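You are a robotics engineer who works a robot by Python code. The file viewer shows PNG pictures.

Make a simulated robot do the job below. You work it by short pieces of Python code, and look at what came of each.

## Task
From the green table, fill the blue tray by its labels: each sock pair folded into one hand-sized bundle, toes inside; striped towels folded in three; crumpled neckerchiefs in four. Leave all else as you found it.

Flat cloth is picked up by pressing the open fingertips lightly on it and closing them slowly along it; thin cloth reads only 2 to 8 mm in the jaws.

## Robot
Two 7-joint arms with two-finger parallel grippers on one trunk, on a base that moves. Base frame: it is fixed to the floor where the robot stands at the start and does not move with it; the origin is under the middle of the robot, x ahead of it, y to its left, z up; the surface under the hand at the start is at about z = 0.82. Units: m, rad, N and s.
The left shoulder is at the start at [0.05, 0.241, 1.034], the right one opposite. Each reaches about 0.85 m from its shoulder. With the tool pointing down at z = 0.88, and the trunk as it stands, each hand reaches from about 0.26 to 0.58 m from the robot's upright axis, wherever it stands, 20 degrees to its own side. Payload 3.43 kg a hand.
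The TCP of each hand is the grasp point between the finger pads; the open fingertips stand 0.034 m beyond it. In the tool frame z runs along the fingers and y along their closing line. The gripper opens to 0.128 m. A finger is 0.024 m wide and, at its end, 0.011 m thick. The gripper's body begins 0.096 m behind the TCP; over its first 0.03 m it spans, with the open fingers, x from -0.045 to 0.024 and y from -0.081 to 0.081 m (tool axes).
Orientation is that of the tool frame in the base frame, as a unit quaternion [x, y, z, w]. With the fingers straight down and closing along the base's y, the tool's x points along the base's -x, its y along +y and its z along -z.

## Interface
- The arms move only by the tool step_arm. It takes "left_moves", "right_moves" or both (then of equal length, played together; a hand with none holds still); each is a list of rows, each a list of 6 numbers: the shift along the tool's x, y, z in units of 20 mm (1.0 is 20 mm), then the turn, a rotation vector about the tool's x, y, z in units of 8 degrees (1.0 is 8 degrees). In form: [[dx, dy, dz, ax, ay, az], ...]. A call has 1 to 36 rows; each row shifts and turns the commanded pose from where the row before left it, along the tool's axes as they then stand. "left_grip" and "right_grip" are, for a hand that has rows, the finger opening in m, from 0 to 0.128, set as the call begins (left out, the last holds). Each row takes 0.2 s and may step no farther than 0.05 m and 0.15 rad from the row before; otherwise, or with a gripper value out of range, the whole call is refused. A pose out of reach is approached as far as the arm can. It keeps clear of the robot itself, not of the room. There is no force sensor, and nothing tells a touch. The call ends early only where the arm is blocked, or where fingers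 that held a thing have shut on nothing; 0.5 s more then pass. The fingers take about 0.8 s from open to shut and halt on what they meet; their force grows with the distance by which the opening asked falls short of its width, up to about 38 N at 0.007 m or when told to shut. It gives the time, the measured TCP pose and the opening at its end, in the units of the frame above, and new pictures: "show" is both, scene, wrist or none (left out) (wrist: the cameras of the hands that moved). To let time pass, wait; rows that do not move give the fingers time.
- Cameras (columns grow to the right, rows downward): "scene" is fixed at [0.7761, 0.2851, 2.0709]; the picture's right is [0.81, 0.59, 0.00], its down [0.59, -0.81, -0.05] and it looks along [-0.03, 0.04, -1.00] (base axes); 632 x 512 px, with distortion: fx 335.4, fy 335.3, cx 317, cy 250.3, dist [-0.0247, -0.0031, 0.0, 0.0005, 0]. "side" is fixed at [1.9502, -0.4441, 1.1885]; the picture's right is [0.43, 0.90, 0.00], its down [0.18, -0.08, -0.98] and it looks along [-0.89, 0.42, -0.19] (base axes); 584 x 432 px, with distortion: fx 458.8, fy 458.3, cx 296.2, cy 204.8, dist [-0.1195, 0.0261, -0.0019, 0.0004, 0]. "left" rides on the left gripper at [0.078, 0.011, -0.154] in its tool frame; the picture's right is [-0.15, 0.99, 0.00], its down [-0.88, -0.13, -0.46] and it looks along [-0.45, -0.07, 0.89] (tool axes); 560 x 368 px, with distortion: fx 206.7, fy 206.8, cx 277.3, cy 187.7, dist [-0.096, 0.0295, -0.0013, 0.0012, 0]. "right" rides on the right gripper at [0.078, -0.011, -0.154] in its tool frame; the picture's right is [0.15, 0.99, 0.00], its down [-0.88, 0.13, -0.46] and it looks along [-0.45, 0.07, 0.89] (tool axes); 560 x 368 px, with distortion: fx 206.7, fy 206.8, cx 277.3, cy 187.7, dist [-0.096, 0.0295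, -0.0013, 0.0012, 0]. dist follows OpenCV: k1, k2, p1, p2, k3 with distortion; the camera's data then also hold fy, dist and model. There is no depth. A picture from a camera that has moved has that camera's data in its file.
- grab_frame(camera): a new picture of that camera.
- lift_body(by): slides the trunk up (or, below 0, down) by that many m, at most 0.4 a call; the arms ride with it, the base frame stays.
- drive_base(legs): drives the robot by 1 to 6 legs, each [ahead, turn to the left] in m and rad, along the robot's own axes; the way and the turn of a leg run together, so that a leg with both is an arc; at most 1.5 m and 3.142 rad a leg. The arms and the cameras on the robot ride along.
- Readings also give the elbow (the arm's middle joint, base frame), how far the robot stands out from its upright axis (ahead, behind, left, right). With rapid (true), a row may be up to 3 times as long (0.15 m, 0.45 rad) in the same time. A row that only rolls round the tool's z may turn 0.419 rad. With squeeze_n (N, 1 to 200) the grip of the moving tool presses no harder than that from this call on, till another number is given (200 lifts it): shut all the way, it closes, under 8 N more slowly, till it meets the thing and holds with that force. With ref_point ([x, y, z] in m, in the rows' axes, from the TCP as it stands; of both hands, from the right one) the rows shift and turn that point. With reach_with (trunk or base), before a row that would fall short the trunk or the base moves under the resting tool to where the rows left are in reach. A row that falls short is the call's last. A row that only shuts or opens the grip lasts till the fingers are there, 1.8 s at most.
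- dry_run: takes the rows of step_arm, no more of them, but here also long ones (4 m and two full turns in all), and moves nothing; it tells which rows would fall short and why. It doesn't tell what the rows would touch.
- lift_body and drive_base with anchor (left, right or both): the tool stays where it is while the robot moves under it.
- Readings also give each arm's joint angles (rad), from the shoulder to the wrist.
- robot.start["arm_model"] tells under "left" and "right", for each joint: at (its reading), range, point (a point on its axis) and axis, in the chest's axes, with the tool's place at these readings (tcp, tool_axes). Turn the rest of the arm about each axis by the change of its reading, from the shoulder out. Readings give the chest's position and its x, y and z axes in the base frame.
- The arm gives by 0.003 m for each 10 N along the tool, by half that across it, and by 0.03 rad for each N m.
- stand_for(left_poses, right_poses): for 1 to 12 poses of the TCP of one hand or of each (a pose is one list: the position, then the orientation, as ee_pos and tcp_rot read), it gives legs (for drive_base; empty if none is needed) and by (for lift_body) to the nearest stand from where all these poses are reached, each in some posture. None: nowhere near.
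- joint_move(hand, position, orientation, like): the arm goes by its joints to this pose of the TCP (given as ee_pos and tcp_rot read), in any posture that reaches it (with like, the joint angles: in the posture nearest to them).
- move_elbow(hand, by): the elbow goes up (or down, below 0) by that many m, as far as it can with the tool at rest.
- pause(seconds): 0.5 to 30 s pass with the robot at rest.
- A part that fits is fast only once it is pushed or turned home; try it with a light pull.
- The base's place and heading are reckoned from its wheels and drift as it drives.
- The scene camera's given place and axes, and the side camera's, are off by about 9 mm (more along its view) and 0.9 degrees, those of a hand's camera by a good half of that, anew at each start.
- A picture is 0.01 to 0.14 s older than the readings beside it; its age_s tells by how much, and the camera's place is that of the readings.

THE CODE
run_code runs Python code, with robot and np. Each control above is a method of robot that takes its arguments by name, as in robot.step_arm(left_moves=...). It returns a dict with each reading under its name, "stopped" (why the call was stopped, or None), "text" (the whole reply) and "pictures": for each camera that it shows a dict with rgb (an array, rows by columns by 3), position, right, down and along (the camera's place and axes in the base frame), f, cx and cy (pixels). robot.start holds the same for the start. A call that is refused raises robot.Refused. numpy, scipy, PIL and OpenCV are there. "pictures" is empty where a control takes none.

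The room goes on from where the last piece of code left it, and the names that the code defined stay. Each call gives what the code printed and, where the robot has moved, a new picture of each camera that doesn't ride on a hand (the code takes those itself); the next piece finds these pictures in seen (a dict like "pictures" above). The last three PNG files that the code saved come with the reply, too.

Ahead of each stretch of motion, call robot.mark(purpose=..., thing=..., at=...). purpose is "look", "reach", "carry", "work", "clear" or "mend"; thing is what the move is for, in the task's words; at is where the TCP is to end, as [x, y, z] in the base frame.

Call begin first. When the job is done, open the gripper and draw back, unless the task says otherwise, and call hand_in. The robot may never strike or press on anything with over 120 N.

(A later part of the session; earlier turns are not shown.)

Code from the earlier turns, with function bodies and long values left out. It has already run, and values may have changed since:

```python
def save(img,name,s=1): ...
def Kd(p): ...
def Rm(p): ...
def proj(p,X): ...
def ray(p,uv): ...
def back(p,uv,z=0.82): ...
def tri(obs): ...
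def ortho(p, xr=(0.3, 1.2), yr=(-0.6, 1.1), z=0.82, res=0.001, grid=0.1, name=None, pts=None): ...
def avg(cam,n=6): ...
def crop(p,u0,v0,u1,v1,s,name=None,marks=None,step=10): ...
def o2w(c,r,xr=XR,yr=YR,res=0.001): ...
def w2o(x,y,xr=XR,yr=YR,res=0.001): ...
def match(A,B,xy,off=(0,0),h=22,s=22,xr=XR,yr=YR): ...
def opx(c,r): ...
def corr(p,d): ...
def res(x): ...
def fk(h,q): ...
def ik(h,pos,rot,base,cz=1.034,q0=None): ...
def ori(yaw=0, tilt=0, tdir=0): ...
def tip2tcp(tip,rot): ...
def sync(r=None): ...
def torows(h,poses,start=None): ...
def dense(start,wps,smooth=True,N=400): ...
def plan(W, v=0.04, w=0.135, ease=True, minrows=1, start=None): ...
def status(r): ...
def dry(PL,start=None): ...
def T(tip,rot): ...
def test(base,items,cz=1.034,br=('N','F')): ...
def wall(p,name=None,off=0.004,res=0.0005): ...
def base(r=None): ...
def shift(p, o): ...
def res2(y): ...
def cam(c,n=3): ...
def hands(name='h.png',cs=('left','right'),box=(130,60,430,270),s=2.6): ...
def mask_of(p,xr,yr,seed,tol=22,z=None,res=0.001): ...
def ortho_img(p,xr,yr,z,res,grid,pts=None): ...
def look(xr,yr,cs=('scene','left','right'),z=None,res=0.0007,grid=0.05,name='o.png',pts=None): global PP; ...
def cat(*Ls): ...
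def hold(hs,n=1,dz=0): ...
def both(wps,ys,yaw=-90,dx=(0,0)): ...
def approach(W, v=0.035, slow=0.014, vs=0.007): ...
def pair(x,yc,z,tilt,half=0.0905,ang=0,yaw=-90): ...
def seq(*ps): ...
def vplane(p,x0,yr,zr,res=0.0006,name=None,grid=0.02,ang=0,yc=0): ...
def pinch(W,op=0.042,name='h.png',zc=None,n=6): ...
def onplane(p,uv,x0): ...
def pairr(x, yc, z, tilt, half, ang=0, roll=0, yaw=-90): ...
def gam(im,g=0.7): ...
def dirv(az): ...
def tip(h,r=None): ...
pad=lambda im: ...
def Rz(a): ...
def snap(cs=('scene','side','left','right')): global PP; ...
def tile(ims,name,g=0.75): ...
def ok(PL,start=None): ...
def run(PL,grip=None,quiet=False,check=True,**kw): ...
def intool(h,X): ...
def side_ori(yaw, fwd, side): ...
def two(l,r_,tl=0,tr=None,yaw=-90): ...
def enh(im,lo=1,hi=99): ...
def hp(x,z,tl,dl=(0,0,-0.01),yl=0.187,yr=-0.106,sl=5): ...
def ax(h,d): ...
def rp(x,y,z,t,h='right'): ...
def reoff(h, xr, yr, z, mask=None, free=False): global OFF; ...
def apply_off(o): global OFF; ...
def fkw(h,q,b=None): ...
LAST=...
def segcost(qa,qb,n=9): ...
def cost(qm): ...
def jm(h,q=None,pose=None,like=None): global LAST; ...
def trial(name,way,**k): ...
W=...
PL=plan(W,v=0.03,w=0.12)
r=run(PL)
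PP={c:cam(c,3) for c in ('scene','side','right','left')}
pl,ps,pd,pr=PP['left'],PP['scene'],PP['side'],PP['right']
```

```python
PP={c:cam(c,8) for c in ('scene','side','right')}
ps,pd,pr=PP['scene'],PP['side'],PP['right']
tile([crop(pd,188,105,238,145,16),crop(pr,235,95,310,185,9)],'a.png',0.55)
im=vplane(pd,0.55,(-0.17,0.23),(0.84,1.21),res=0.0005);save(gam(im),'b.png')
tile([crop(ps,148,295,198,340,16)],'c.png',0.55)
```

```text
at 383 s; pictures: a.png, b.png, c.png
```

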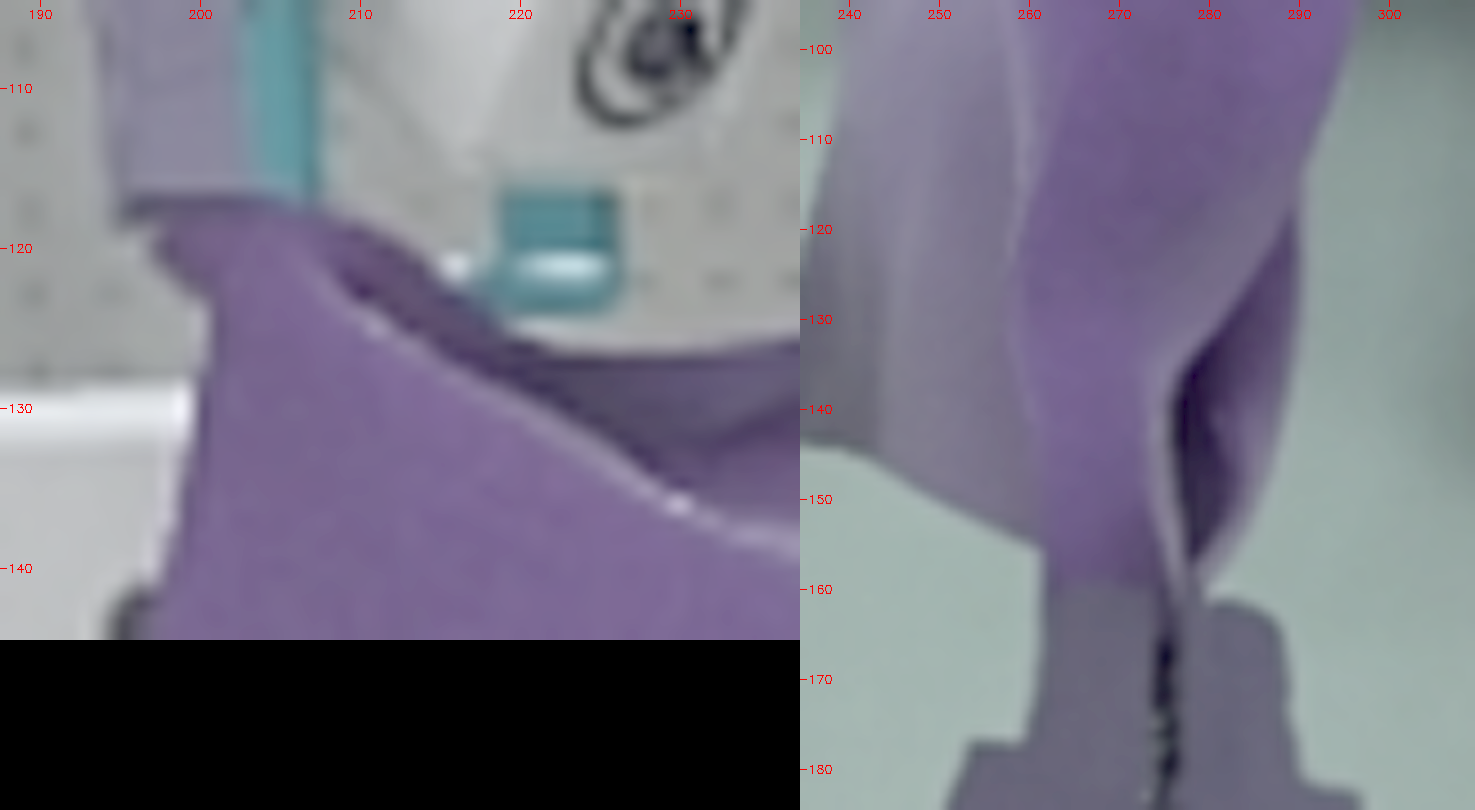

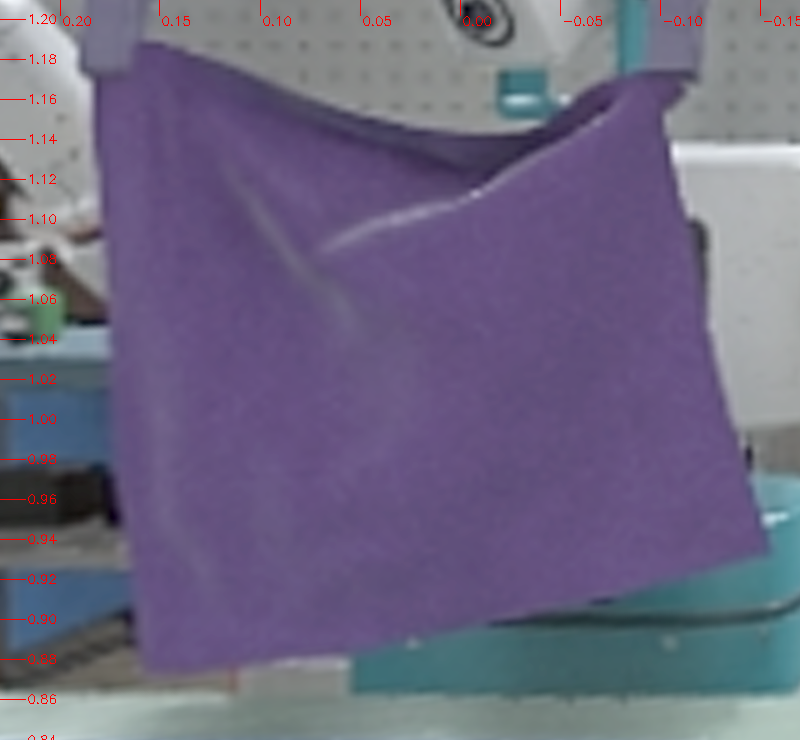

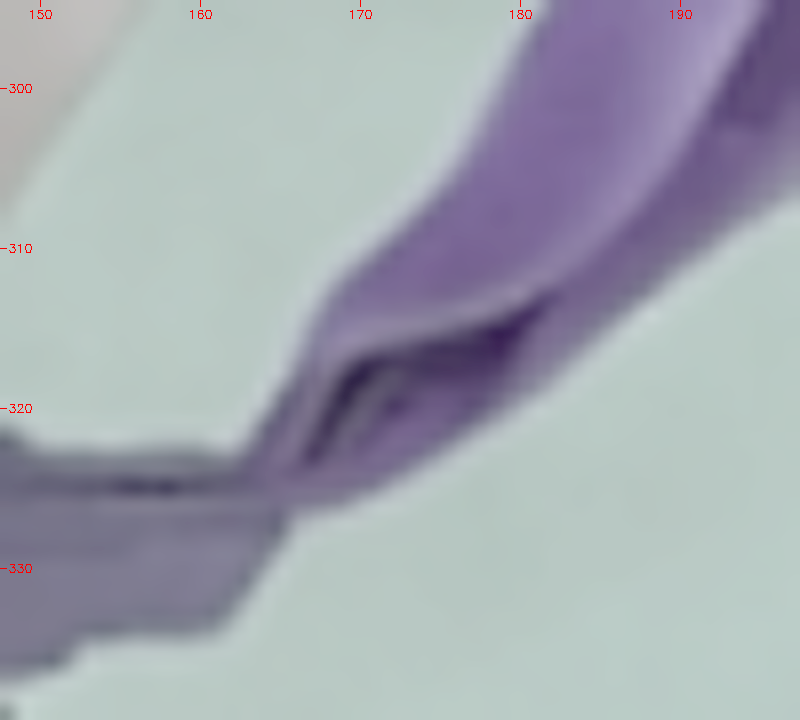

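```python
robot.mark(purpose='mend',thing='purple neckerchief',at=[0.555,-0.01,0.99])
W={'left':[T((0.555,0.15,1.195),ori(-90,18,0)),T((0.56,0.11,1.222),ori(-90,22,0))],
   'right':[T((0.555,-0.07,1.07),ori(-90,35,70)),T((0.56,0.02,0.975),ori(-90,68,90))]}
r=run(plan(W,v=0.03,w=0.13),quiet=True)
r=run(hold(['right'],2),grip={'right':0.03},squeeze_n=200)
```

```text
left tip [0.5606 0.1101 1.2224] err mm [0.6 0.1 0.4] deg 0.2 w 0.0018 q [2.62, 0.18, -1.61, 1.07, 2.14, -1.92, -0.63] el [0.337, 0.325, 1.301]
right tip [0.5606 0.0197 0.9756] err mm [ 0.6 -0.4  0.5] deg 0.3 w 0.0295 q [1.72, 1.13, -1.61, 2.03, -0.55, 0.74, -1.02] el [0.372, -0.464, 1.056]
t 387.1 base [0.149, 0.0453, 0.055] chest [0.1471, 0.0384, 1.0341] stopped None
at 387 s; pictures: scene, side
```

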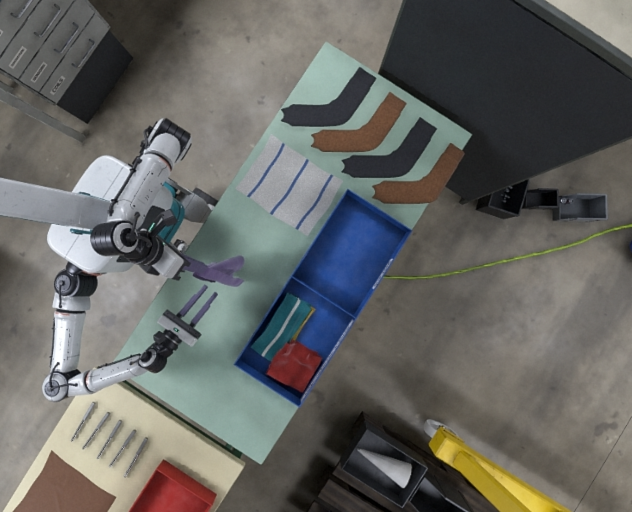

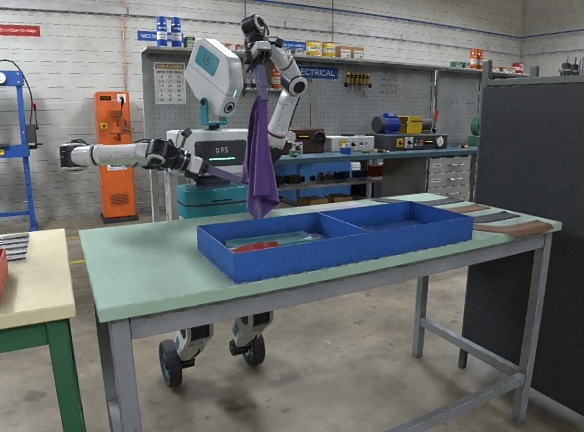

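```python
PP={c:cam(c,2) for c in ('scene','side','right','left')}
pl,ps,pd,pr=PP['left'],PP['scene'],PP['side'],PP['right']
tile([crop(pr,215,70,345,230,5.5),crop(pd,225,140,295,225,10)],'a.png',0.5)
tile([crop(ps,185,240,260,305,10),crop(pl,190,80,310,200,6)],'b.png',0.5)
```

```text
at 391 s; pictures: a.png, b.png
```

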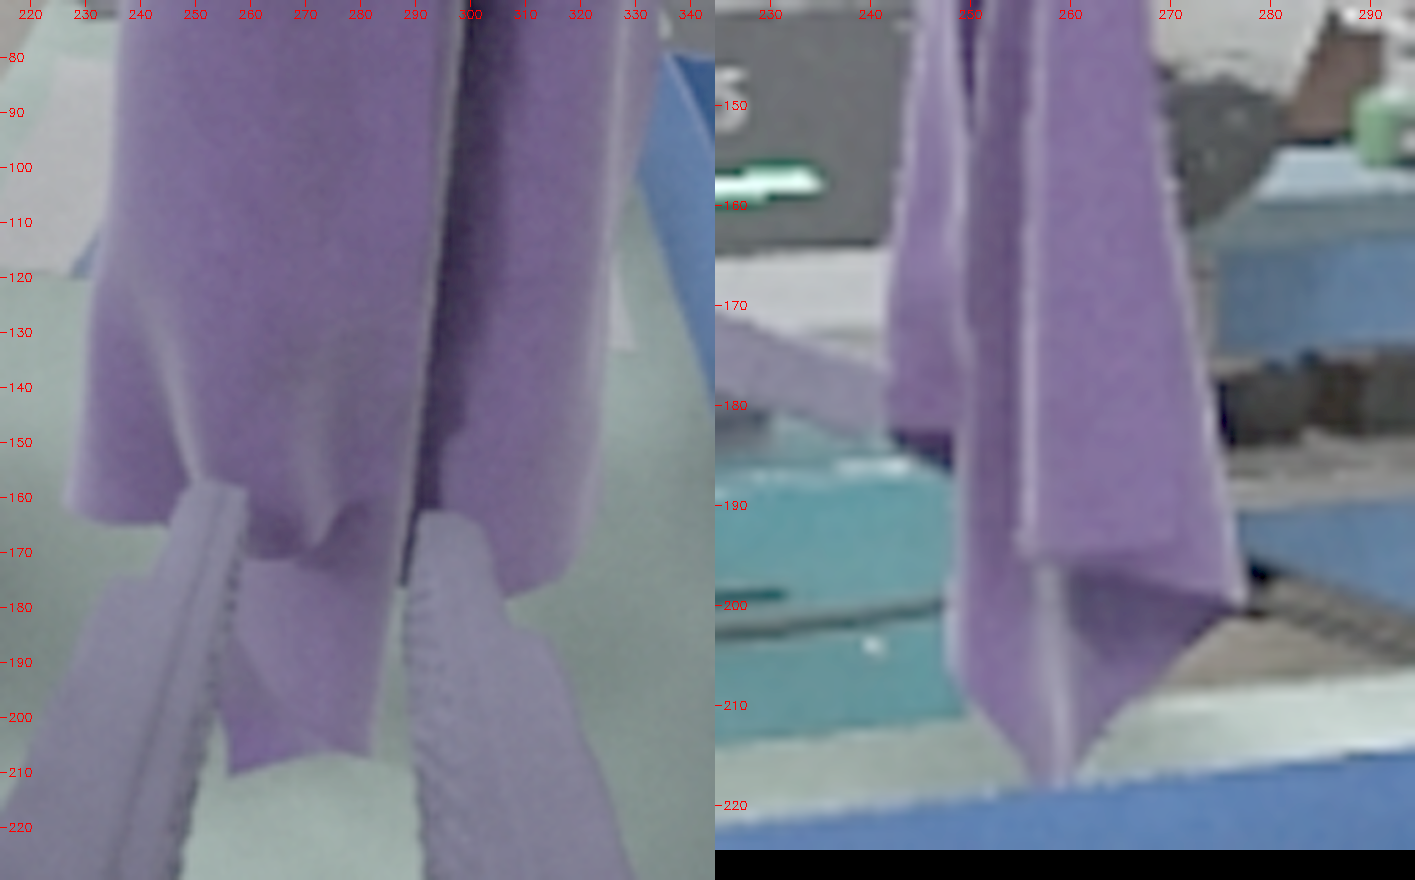

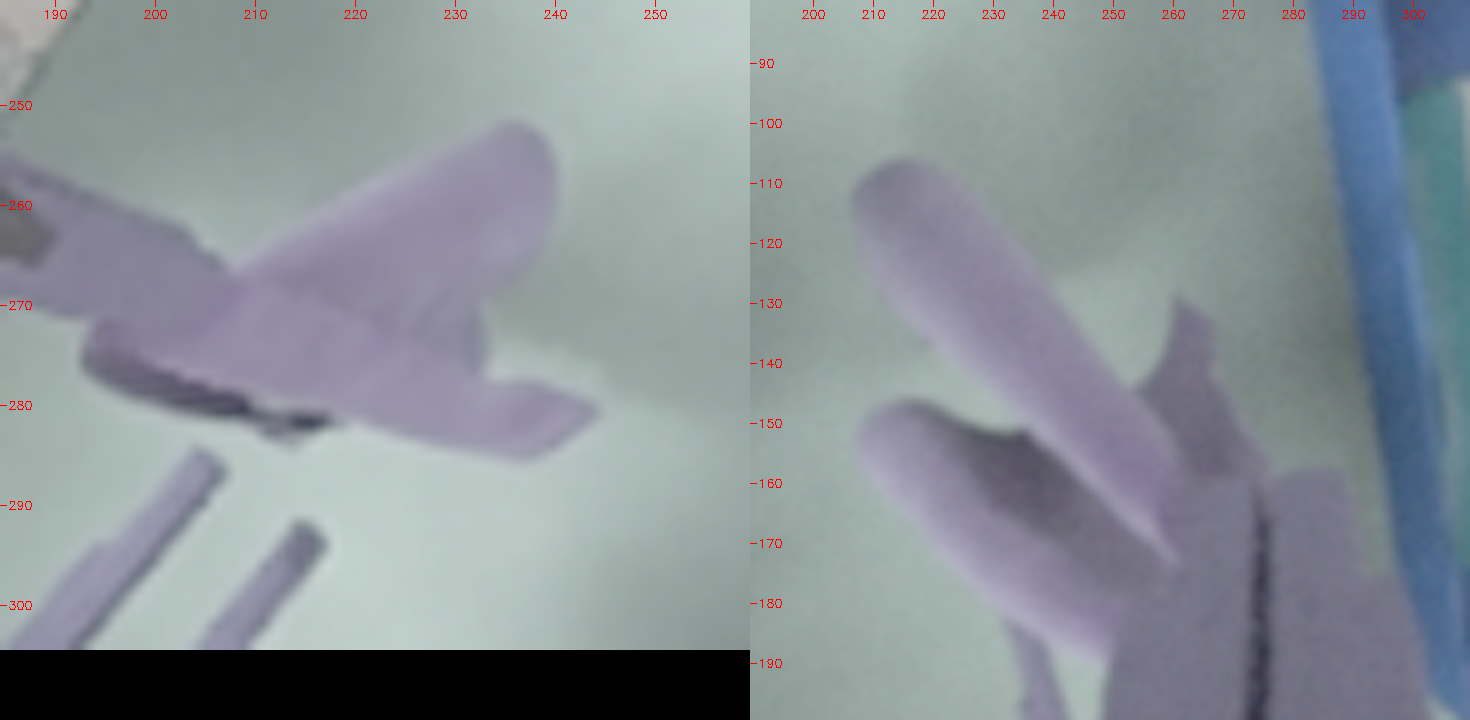

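```python
PP={c:cam(c,8) for c in ('scene','side','right','left')}
pl,ps,pd,pr=PP['left'],PP['scene'],PP['side'],PP['right']
def enhp(im):
    g=im.astype(float).mean(2);m=(im[...,2].astype(int)-im[...,1])>14
    a,b=np.percentile(g[m],[1,99]);o=np.clip((g-a)/(b-a),0,1)*255
    out=np.dstack([o,o,o]).astype(np.uint8);out[~m]=im[~m];return out
tile([enhp(crop(pr,240,100,320,200,9)),enhp(crop(pd,232,150,282,205,16))],'a.png',0.9)
tile([crop(ps,190,262,250,300,16)],'b.png',0.7)
```

```text
at 391 s; pictures: a.png, b.png
```

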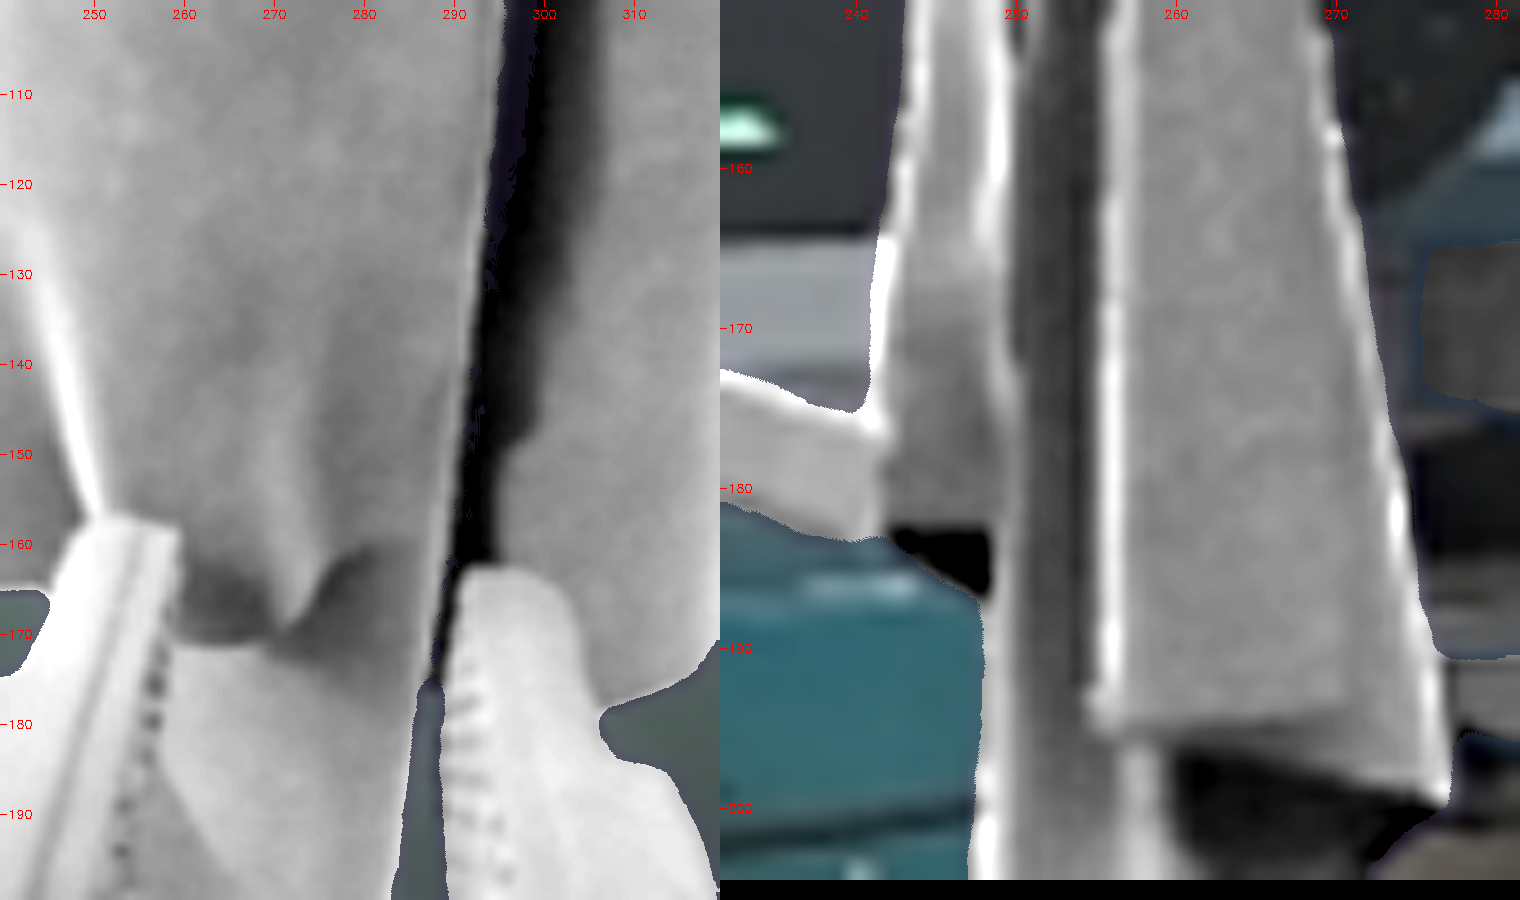

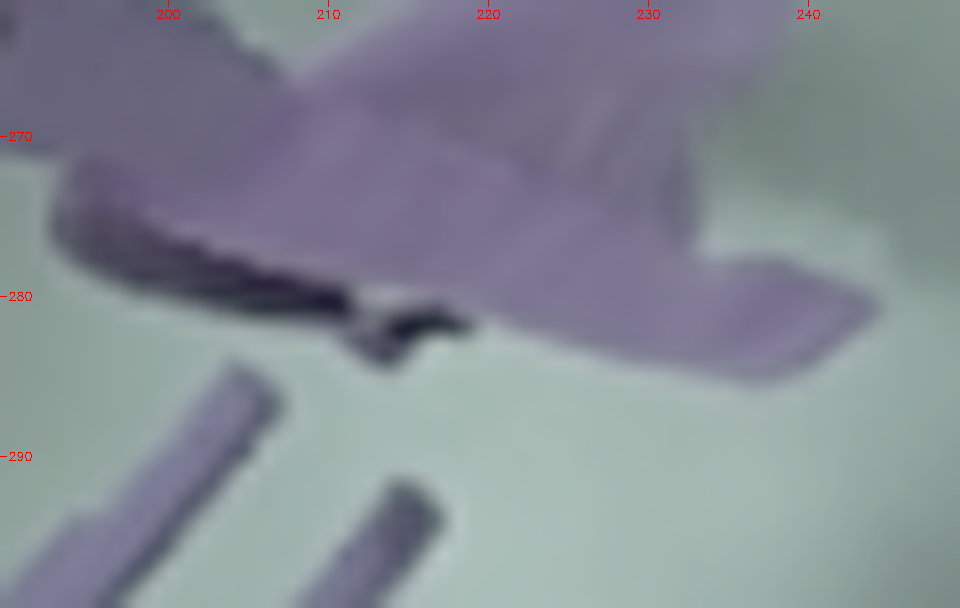

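```python
tl=T((0.56,0.11,1.222),ori(-190,22,0))
q,e=ik('left',*tl,base(),q0=LAST['left_joint angles']);print(np.round(q,2),e)
robot.mark(purpose='mend',thing='purple neckerchief',at=[float(v) for v in tl[0]])
r=run(plan({'left':[tl],'right':[T((0.545,-0.02,0.985),ori(-90,70,90))]},v=0.02,w=0.14))
```

```text
[ 2.56  0.18 -1.49  1.07  2.05 -1.98 -2.34] 0.00013381123556168565
left tip [0.5608 0.11   1.2226] err mm [0.9 0.1 0.7] deg 0.3 w 0.0018 q [2.56, 0.17, -1.5, 1.06, 2.06, -1.98, -2.35] el [0.351, 0.324, 1.293]
right tip [ 0.5445 -0.0198  0.9851] err mm [-0.5  0.2  0.1] deg 0.1 w 0.0295 q [1.7, 1.28, -1.57, 2.07, -0.49, 0.83, -1.09] el [0.333, -0.485, 1.048]
t 394.5 base [0.149, 0.0453, 0.055] chest [0.1471, 0.0383, 1.0344] stopped None
at 395 s; pictures: scene, side
```

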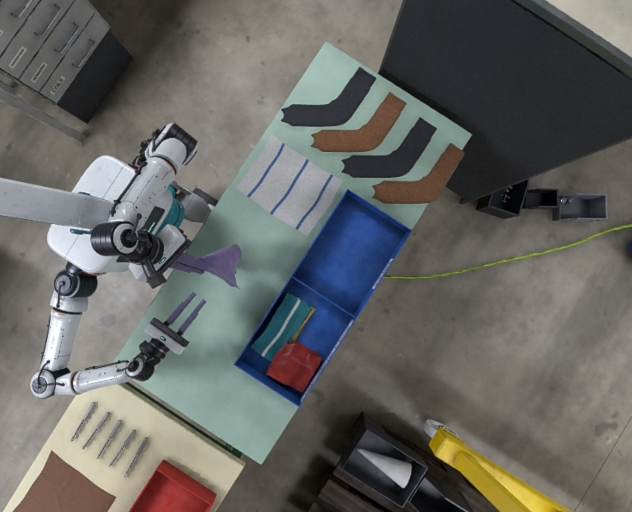

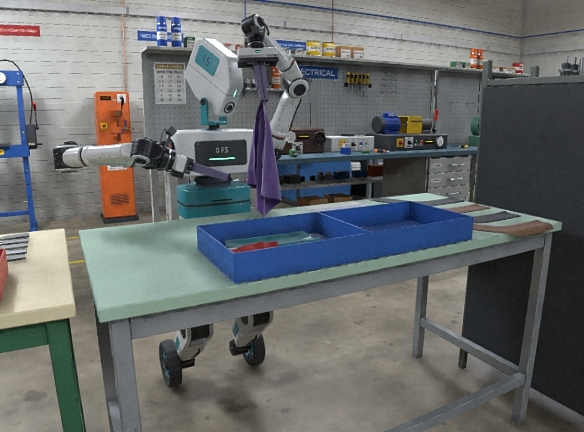

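```python
PP={c:cam(c,3) for c in ('scene','side','right','left')}
pl,ps,pd,pr=PP['left'],PP['scene'],PP['side'],PP['right']
tile([crop(pr,220,70,360,220,5.8),crop(pd,230,140,300,225,10)],'a.png',0.5)
tile([crop(ps,185,240,260,305,10),crop(pl,200,100,320,220,6)],'b.png',0.5)
```

```text
at 397 s; pictures: a.png, b.png
```

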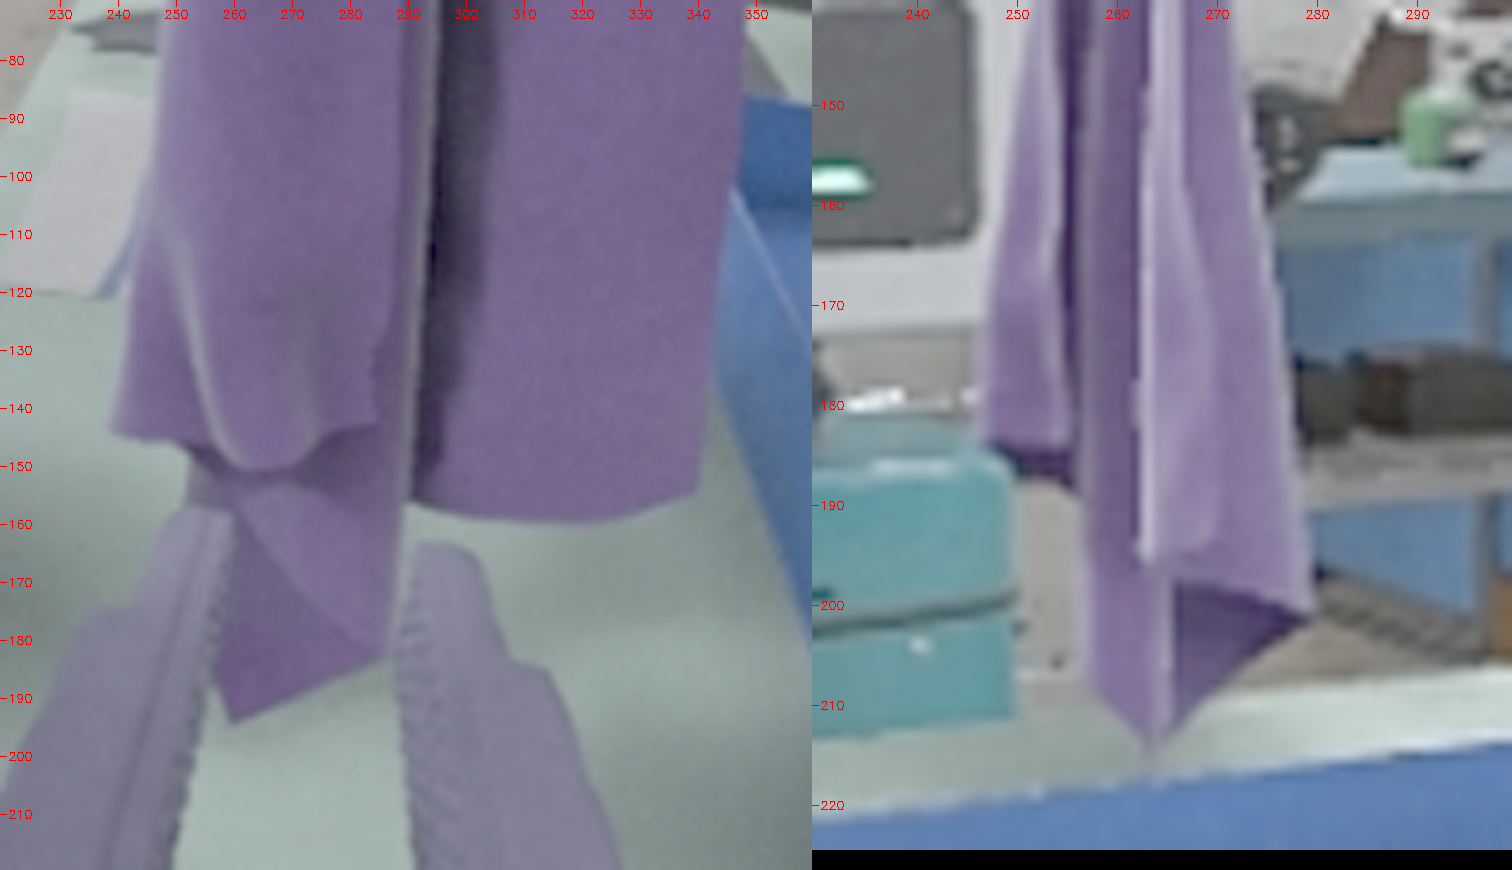

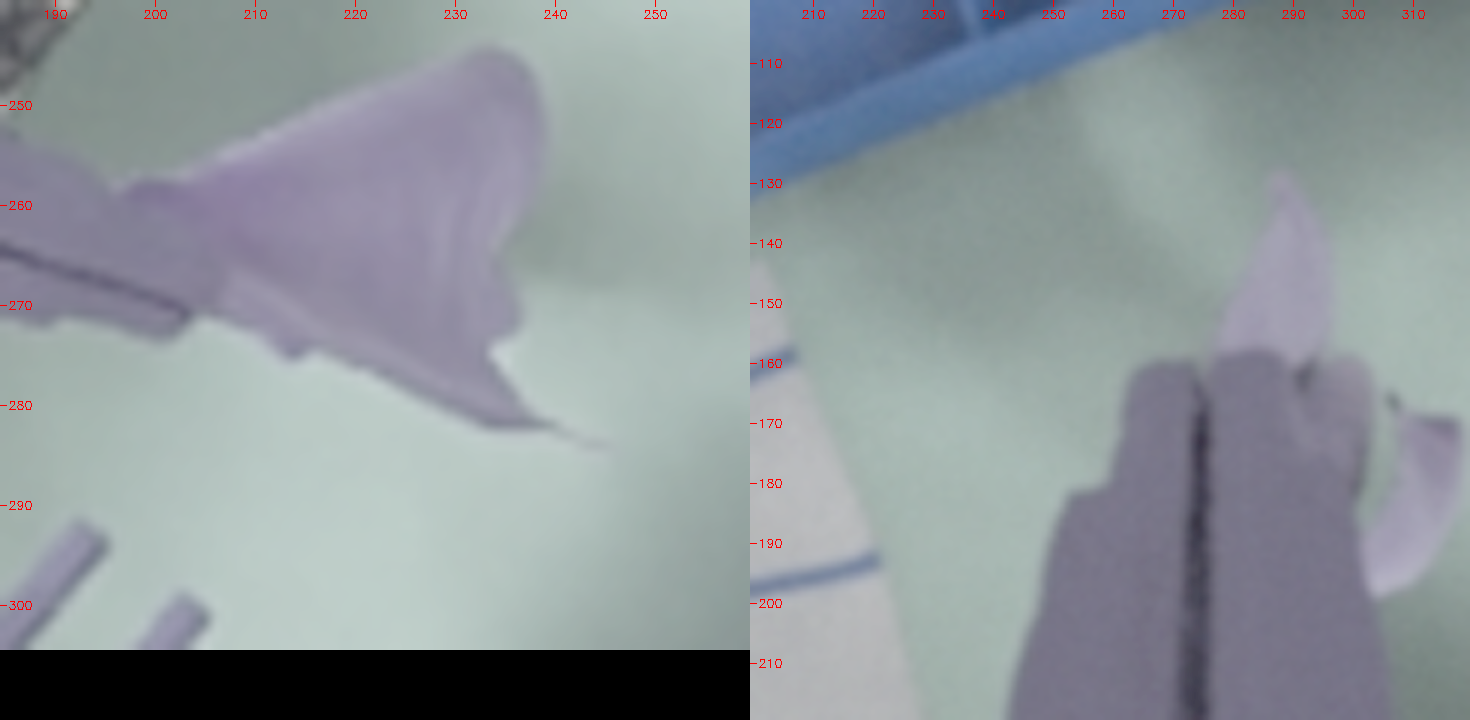

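```python
for tl_,td,tp in ((28,-70,(0.55,0.09,1.222)),(32,-80,(0.54,0.09,1.222)),(32,-90,(0.54,0.09,1.222)),(36,-90,(0.54,0.09,1.222))):
    q,e=ik('left',*T(tp,ori(-195,tl_,td)),base(),q0=LAST['left_joint angles']);print(tl_,td,np.round(q,2),round(e,4))
tl=T((0.54,0.10,1.222),ori(-195,32,-80))
robot.mark(purpose='mend',thing='purple neckerchief',at=[float(v) for v in tl[0]])
PL=plan({'left':[T((0.55,0.105,1.222),ori(-192,27,-42)),tl]},v=0.02,w=0.09);ok(PL)
r=run(PL)
```

```text
28 -70 [ 2.39  0.37 -1.35  1.11  2.28 -1.82 -2.34] 0.0
32 -80 [ 2.34  0.42 -1.32  1.14  2.35 -1.79 -2.31] 0.0
32 -90 [ 2.32  0.37 -1.32  1.03  2.39 -1.86 -2.33] 0.0
36 -90 [ 2.29  0.43 -1.3   1.1   2.42 -1.79 -2.32] 0.0
left tip [0.5407 0.1    1.2226] err mm [ 0.8 -0.   0.7] deg 0.3 w 0.0018 q [2.35, 0.44, -1.34, 1.14, 2.36, -1.79, -2.33] el [0.38, 0.406, 1.241]
right tip [ 0.5445 -0.0199  0.9852] err mm [-0.5  0.1  0.2] deg 0.1 w 0.0295 q [1.7, 1.28, -1.57, 2.07, -0.49, 0.83, -1.09] el [0.333, -0.485, 1.048]
t 399.5 base [0.149, 0.0453, 0.055] chest [0.1471, 0.0383, 1.0345] stopped None
at 400 s; pictures: scene, side
```

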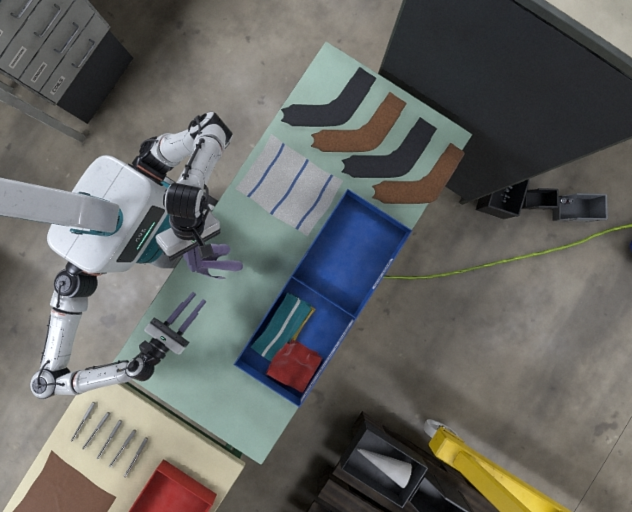

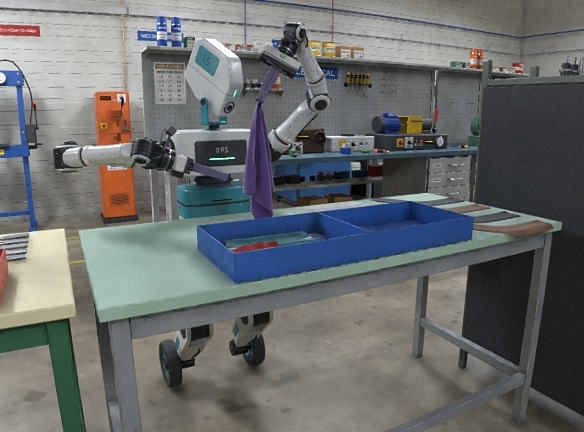

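```python
PP={c:cam(c,3) for c in ('scene','side','right','left')}
pl,ps,pd,pr=PP['left'],PP['scene'],PP['side'],PP['right']
tile([crop(pr,200,70,350,220,5.8),crop(pd,225,140,295,225,10)],'a.png',0.5)
tile([crop(ps,180,240,255,305,10),crop(pl,230,100,390,230,5)],'b.png',0.5)
```

```text
at 404 s; pictures: a.png, b.png
```

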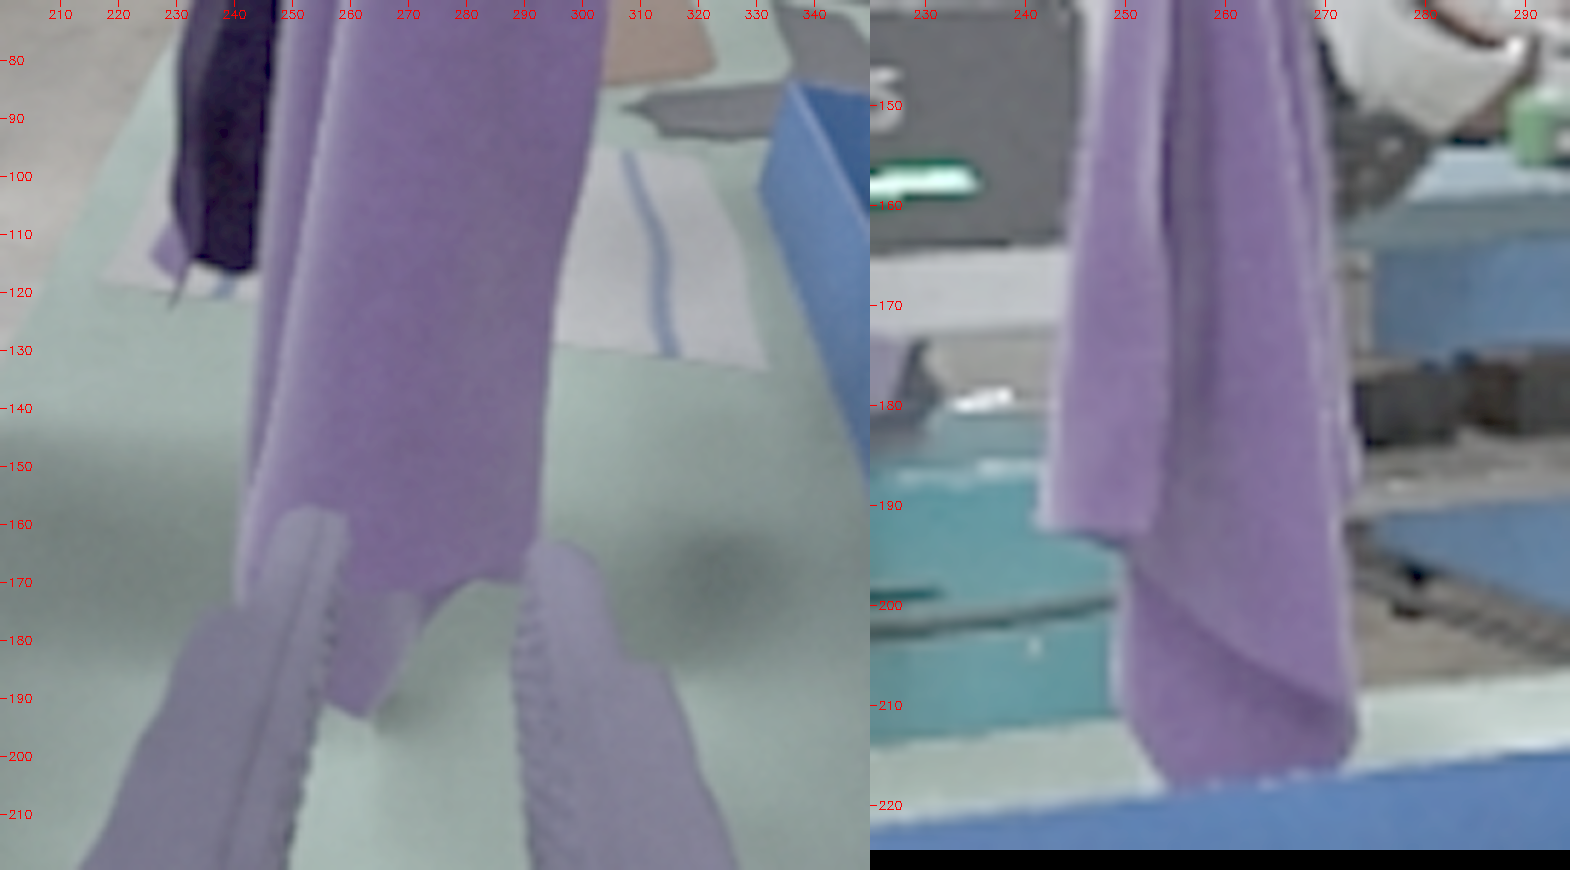

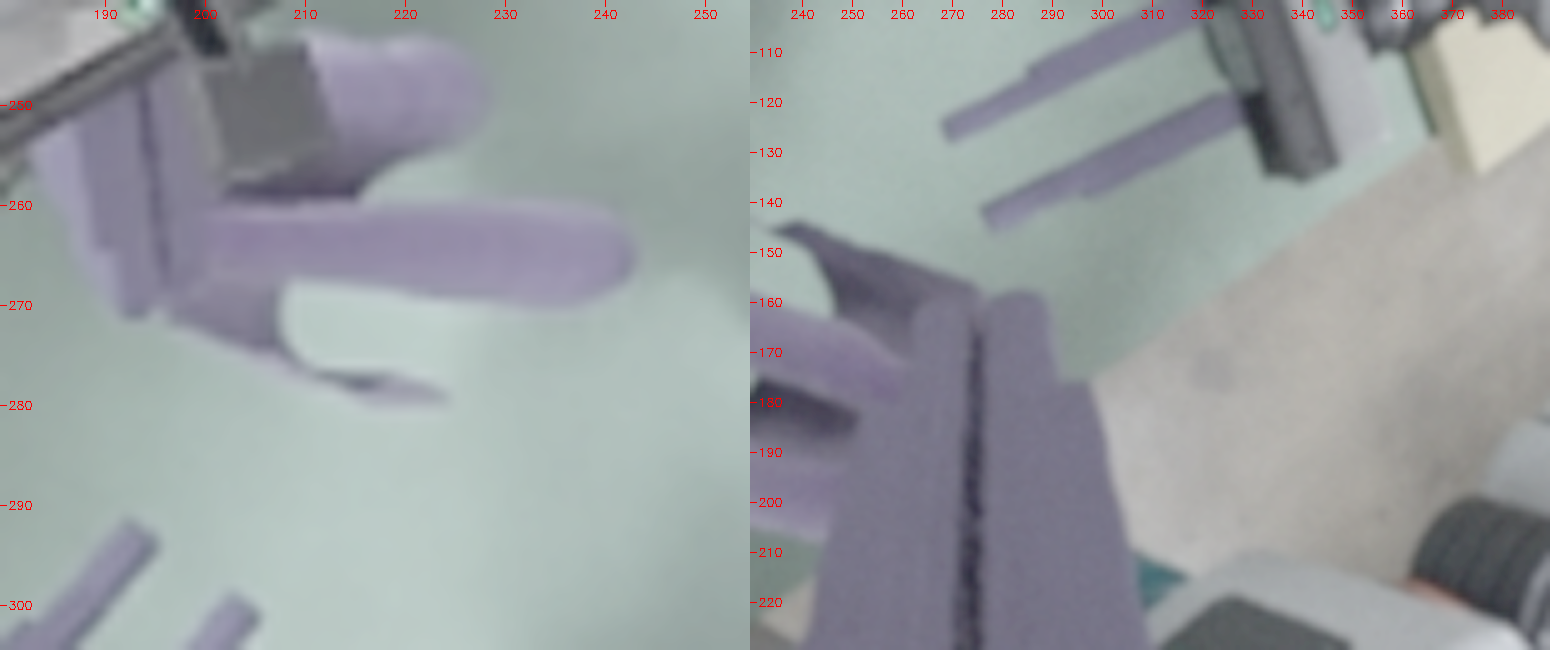

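```python
Xo,e=tri([(pr,(284.5,143)),(pd,(255,184))]);print('before',np.round(Xo,3),e)
pr1=cam('right',5)
for z in (0.96,0.97,0.98,0.99): print(z,np.round(back(pr1,[(229,122)],z)[0],3))
im1=crop(pr1,205,70,275,140,10)
robot.mark(purpose='reach',thing='purple neckerchief',at=[0.49,0.05,0.99])
r=run(plan({'right':[T((0.492,0.025,0.992),ori(-90,72,90))]},v=0.02))
pr2=cam('right',5)
tile([im1,crop(pr2,235,95,315,185,9)],'a.png',0.5)
```

```text
before [0.556 0.073 0.956] [array([-0.2,  1. ]), array([ 0.2, -0.4])]
0.96 [0.472 0.104 0.96 ]
0.97 [0.476 0.087 0.97 ]
0.98 [0.48 0.07 0.98]
0.99 [0.484 0.053 0.99 ]
left tip [0.5407 0.0999 1.2226] err mm [ 0.7 -0.1  0.7] deg 0.2 w 0.0018 q [2.35, 0.44, -1.34, 1.14, 2.36, -1.79, -2.33] el [0.38, 0.406, 1.241]
right tip [0.4919 0.0251 0.9921] err mm [-0.2  0.1  0.1] deg 0.2 w 0.0295 q [1.71, 1.28, -1.57, 2.3, -0.56, 0.62, -0.94] el [0.331, -0.485, 1.05]
t 405.0 base [0.149, 0.0453, 0.055] chest [0.1471, 0.0383, 1.0345] stopped None
at 406 s; pictures: scene, side, a.png
```

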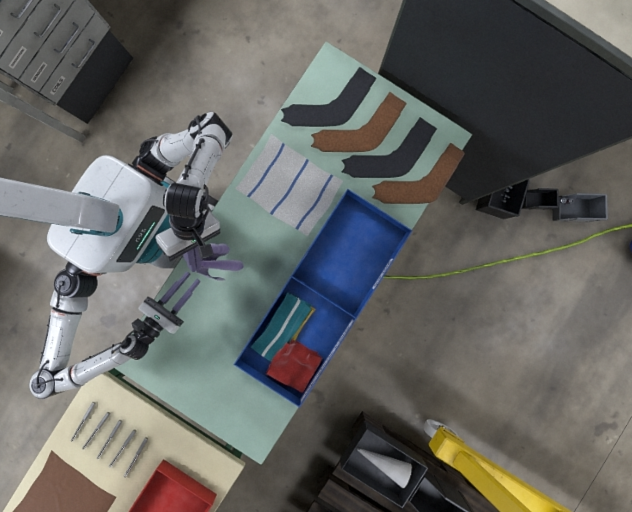

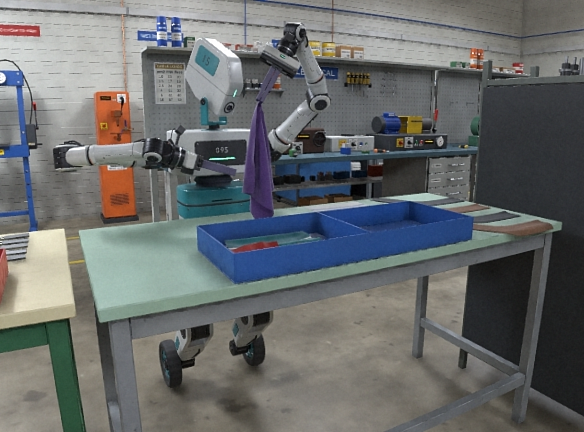

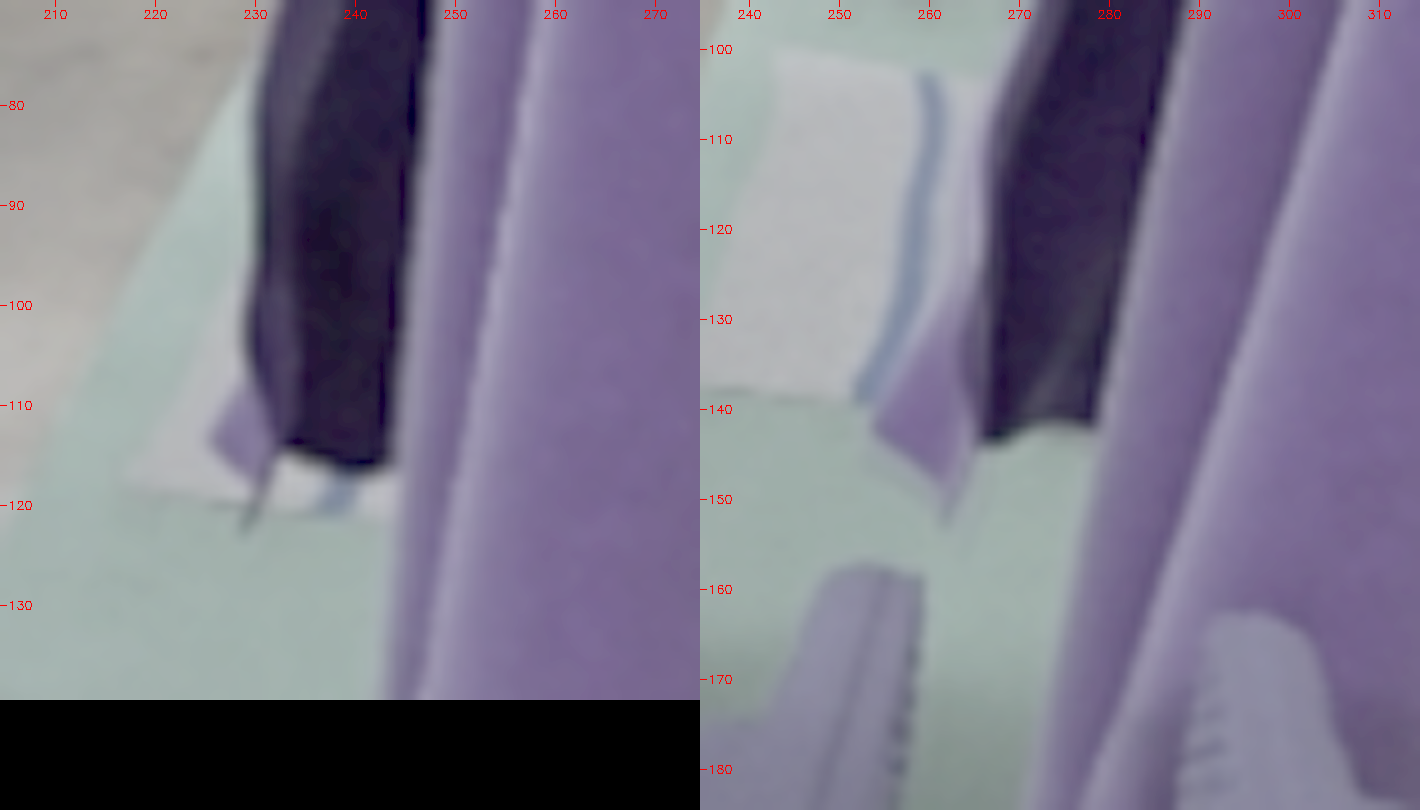

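```python
Xc,e=tri([(pr1,(228.8,122.3)),(pr2,(261.7,152.7))]);print('corner',np.round(Xc,4),e)
Xk,e=tri([(pr1,(225,113.5)),(pr2,(253.7,142))]);print('crease',np.round(Xk,4),e)
Xe,e=tri([(pr1,(232,112)),(pr2,(265,140))]);print('edge?',np.round(Xe,4),e)
for y in (0.09,0.10,0.11):
    v=ray(pr2,[(279,142),(282,120),(265.5,118),(265,140)]);print(y,np.round(pr2['position']+v*((y-pr2['position'][1])/v[:,1])[:,None],3).tolist())
PP={c:cam(c,3) for c in ('scene','side','left')}
print({c:np.round(proj(PP[c],Xc)[0]).tolist() for c in PP})
```

```text
corner [0.4749 0.0892 0.968 ] [array([-0.1,  0.2]), array([ 0.1, -0.2])]
crease [0.4611 0.122  0.962 ] [array([-0.4,  0.6]), array([ 0.4, -0.7])]
edge? [0.4765 0.1054 0.9764] [array([ 0.2, -0.3]), array([-0.2,  0.3])]
0.09 [[0.494, 0.09, 0.986], [0.494, 0.09, 1.016], [0.475, 0.09, 1.015], [0.477, 0.09, 0.986]]
0.1 [[0.495, 0.1, 0.98], [0.494, 0.1, 1.011], [0.474, 0.1, 1.01], [0.477, 0.1, 0.98]]
0.11 [[0.495, 0.11, 0.974], [0.495, 0.11, 1.006], [0.474, 0.11, 1.005], [0.476, 0.11, 0.974]]
{'scene': [204.0, 256.0], 'side': [251.0, 177.0], 'left': [243.0, 187.0]}
at 406 s; pictures: none, as the robot has not moved
```

```python
rR=ori(-86,77,94)
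dz=rR.apply([0,0,1]);up=rR.apply([1,0,0])
g=Xc+0.017*dz+0.011*up+[-0.0005,0,0];print(np.round(g,4))
robot.mark(purpose='reach',thing='purple neckerchief',at=[float(v) for v in tip2tcp(g,rR)])
r=run(plan({'right':[T(g-0.04*dz,rR),T(g,rR)]},v=0.016),grip={'right':0.019})
PP={c:cam(c,4) for c in ('scene','side','right','left')}
tile([crop(PP['right'],235,120,315,215,9),crop(PP['side'],230,150,280,200,14)],'a.png',0.5)
```

```text
[0.4731 0.1082 0.9749]
left tip [0.5406 0.0999 1.2226] err mm [ 0.6 -0.1  0.7] deg 0.2 w 0.0018 q [2.35, 0.44, -1.34, 1.14, 2.36, -1.79, -2.33] el [0.38, 0.406, 1.241]
right tip [0.4731 0.1084 0.9748] err mm [-0.1  0.3  0.1] deg 0.3 w 0.0185 q [1.66, 1.01, -1.66, 2.31, -0.58, 0.35, -1.01] el [0.404, -0.442, 1.048]
t 407.8 base [0.149, 0.0453, 0.055] chest [0.1471, 0.0384, 1.0344] stopped None
at 409 s; pictures: scene, side, a.png
```

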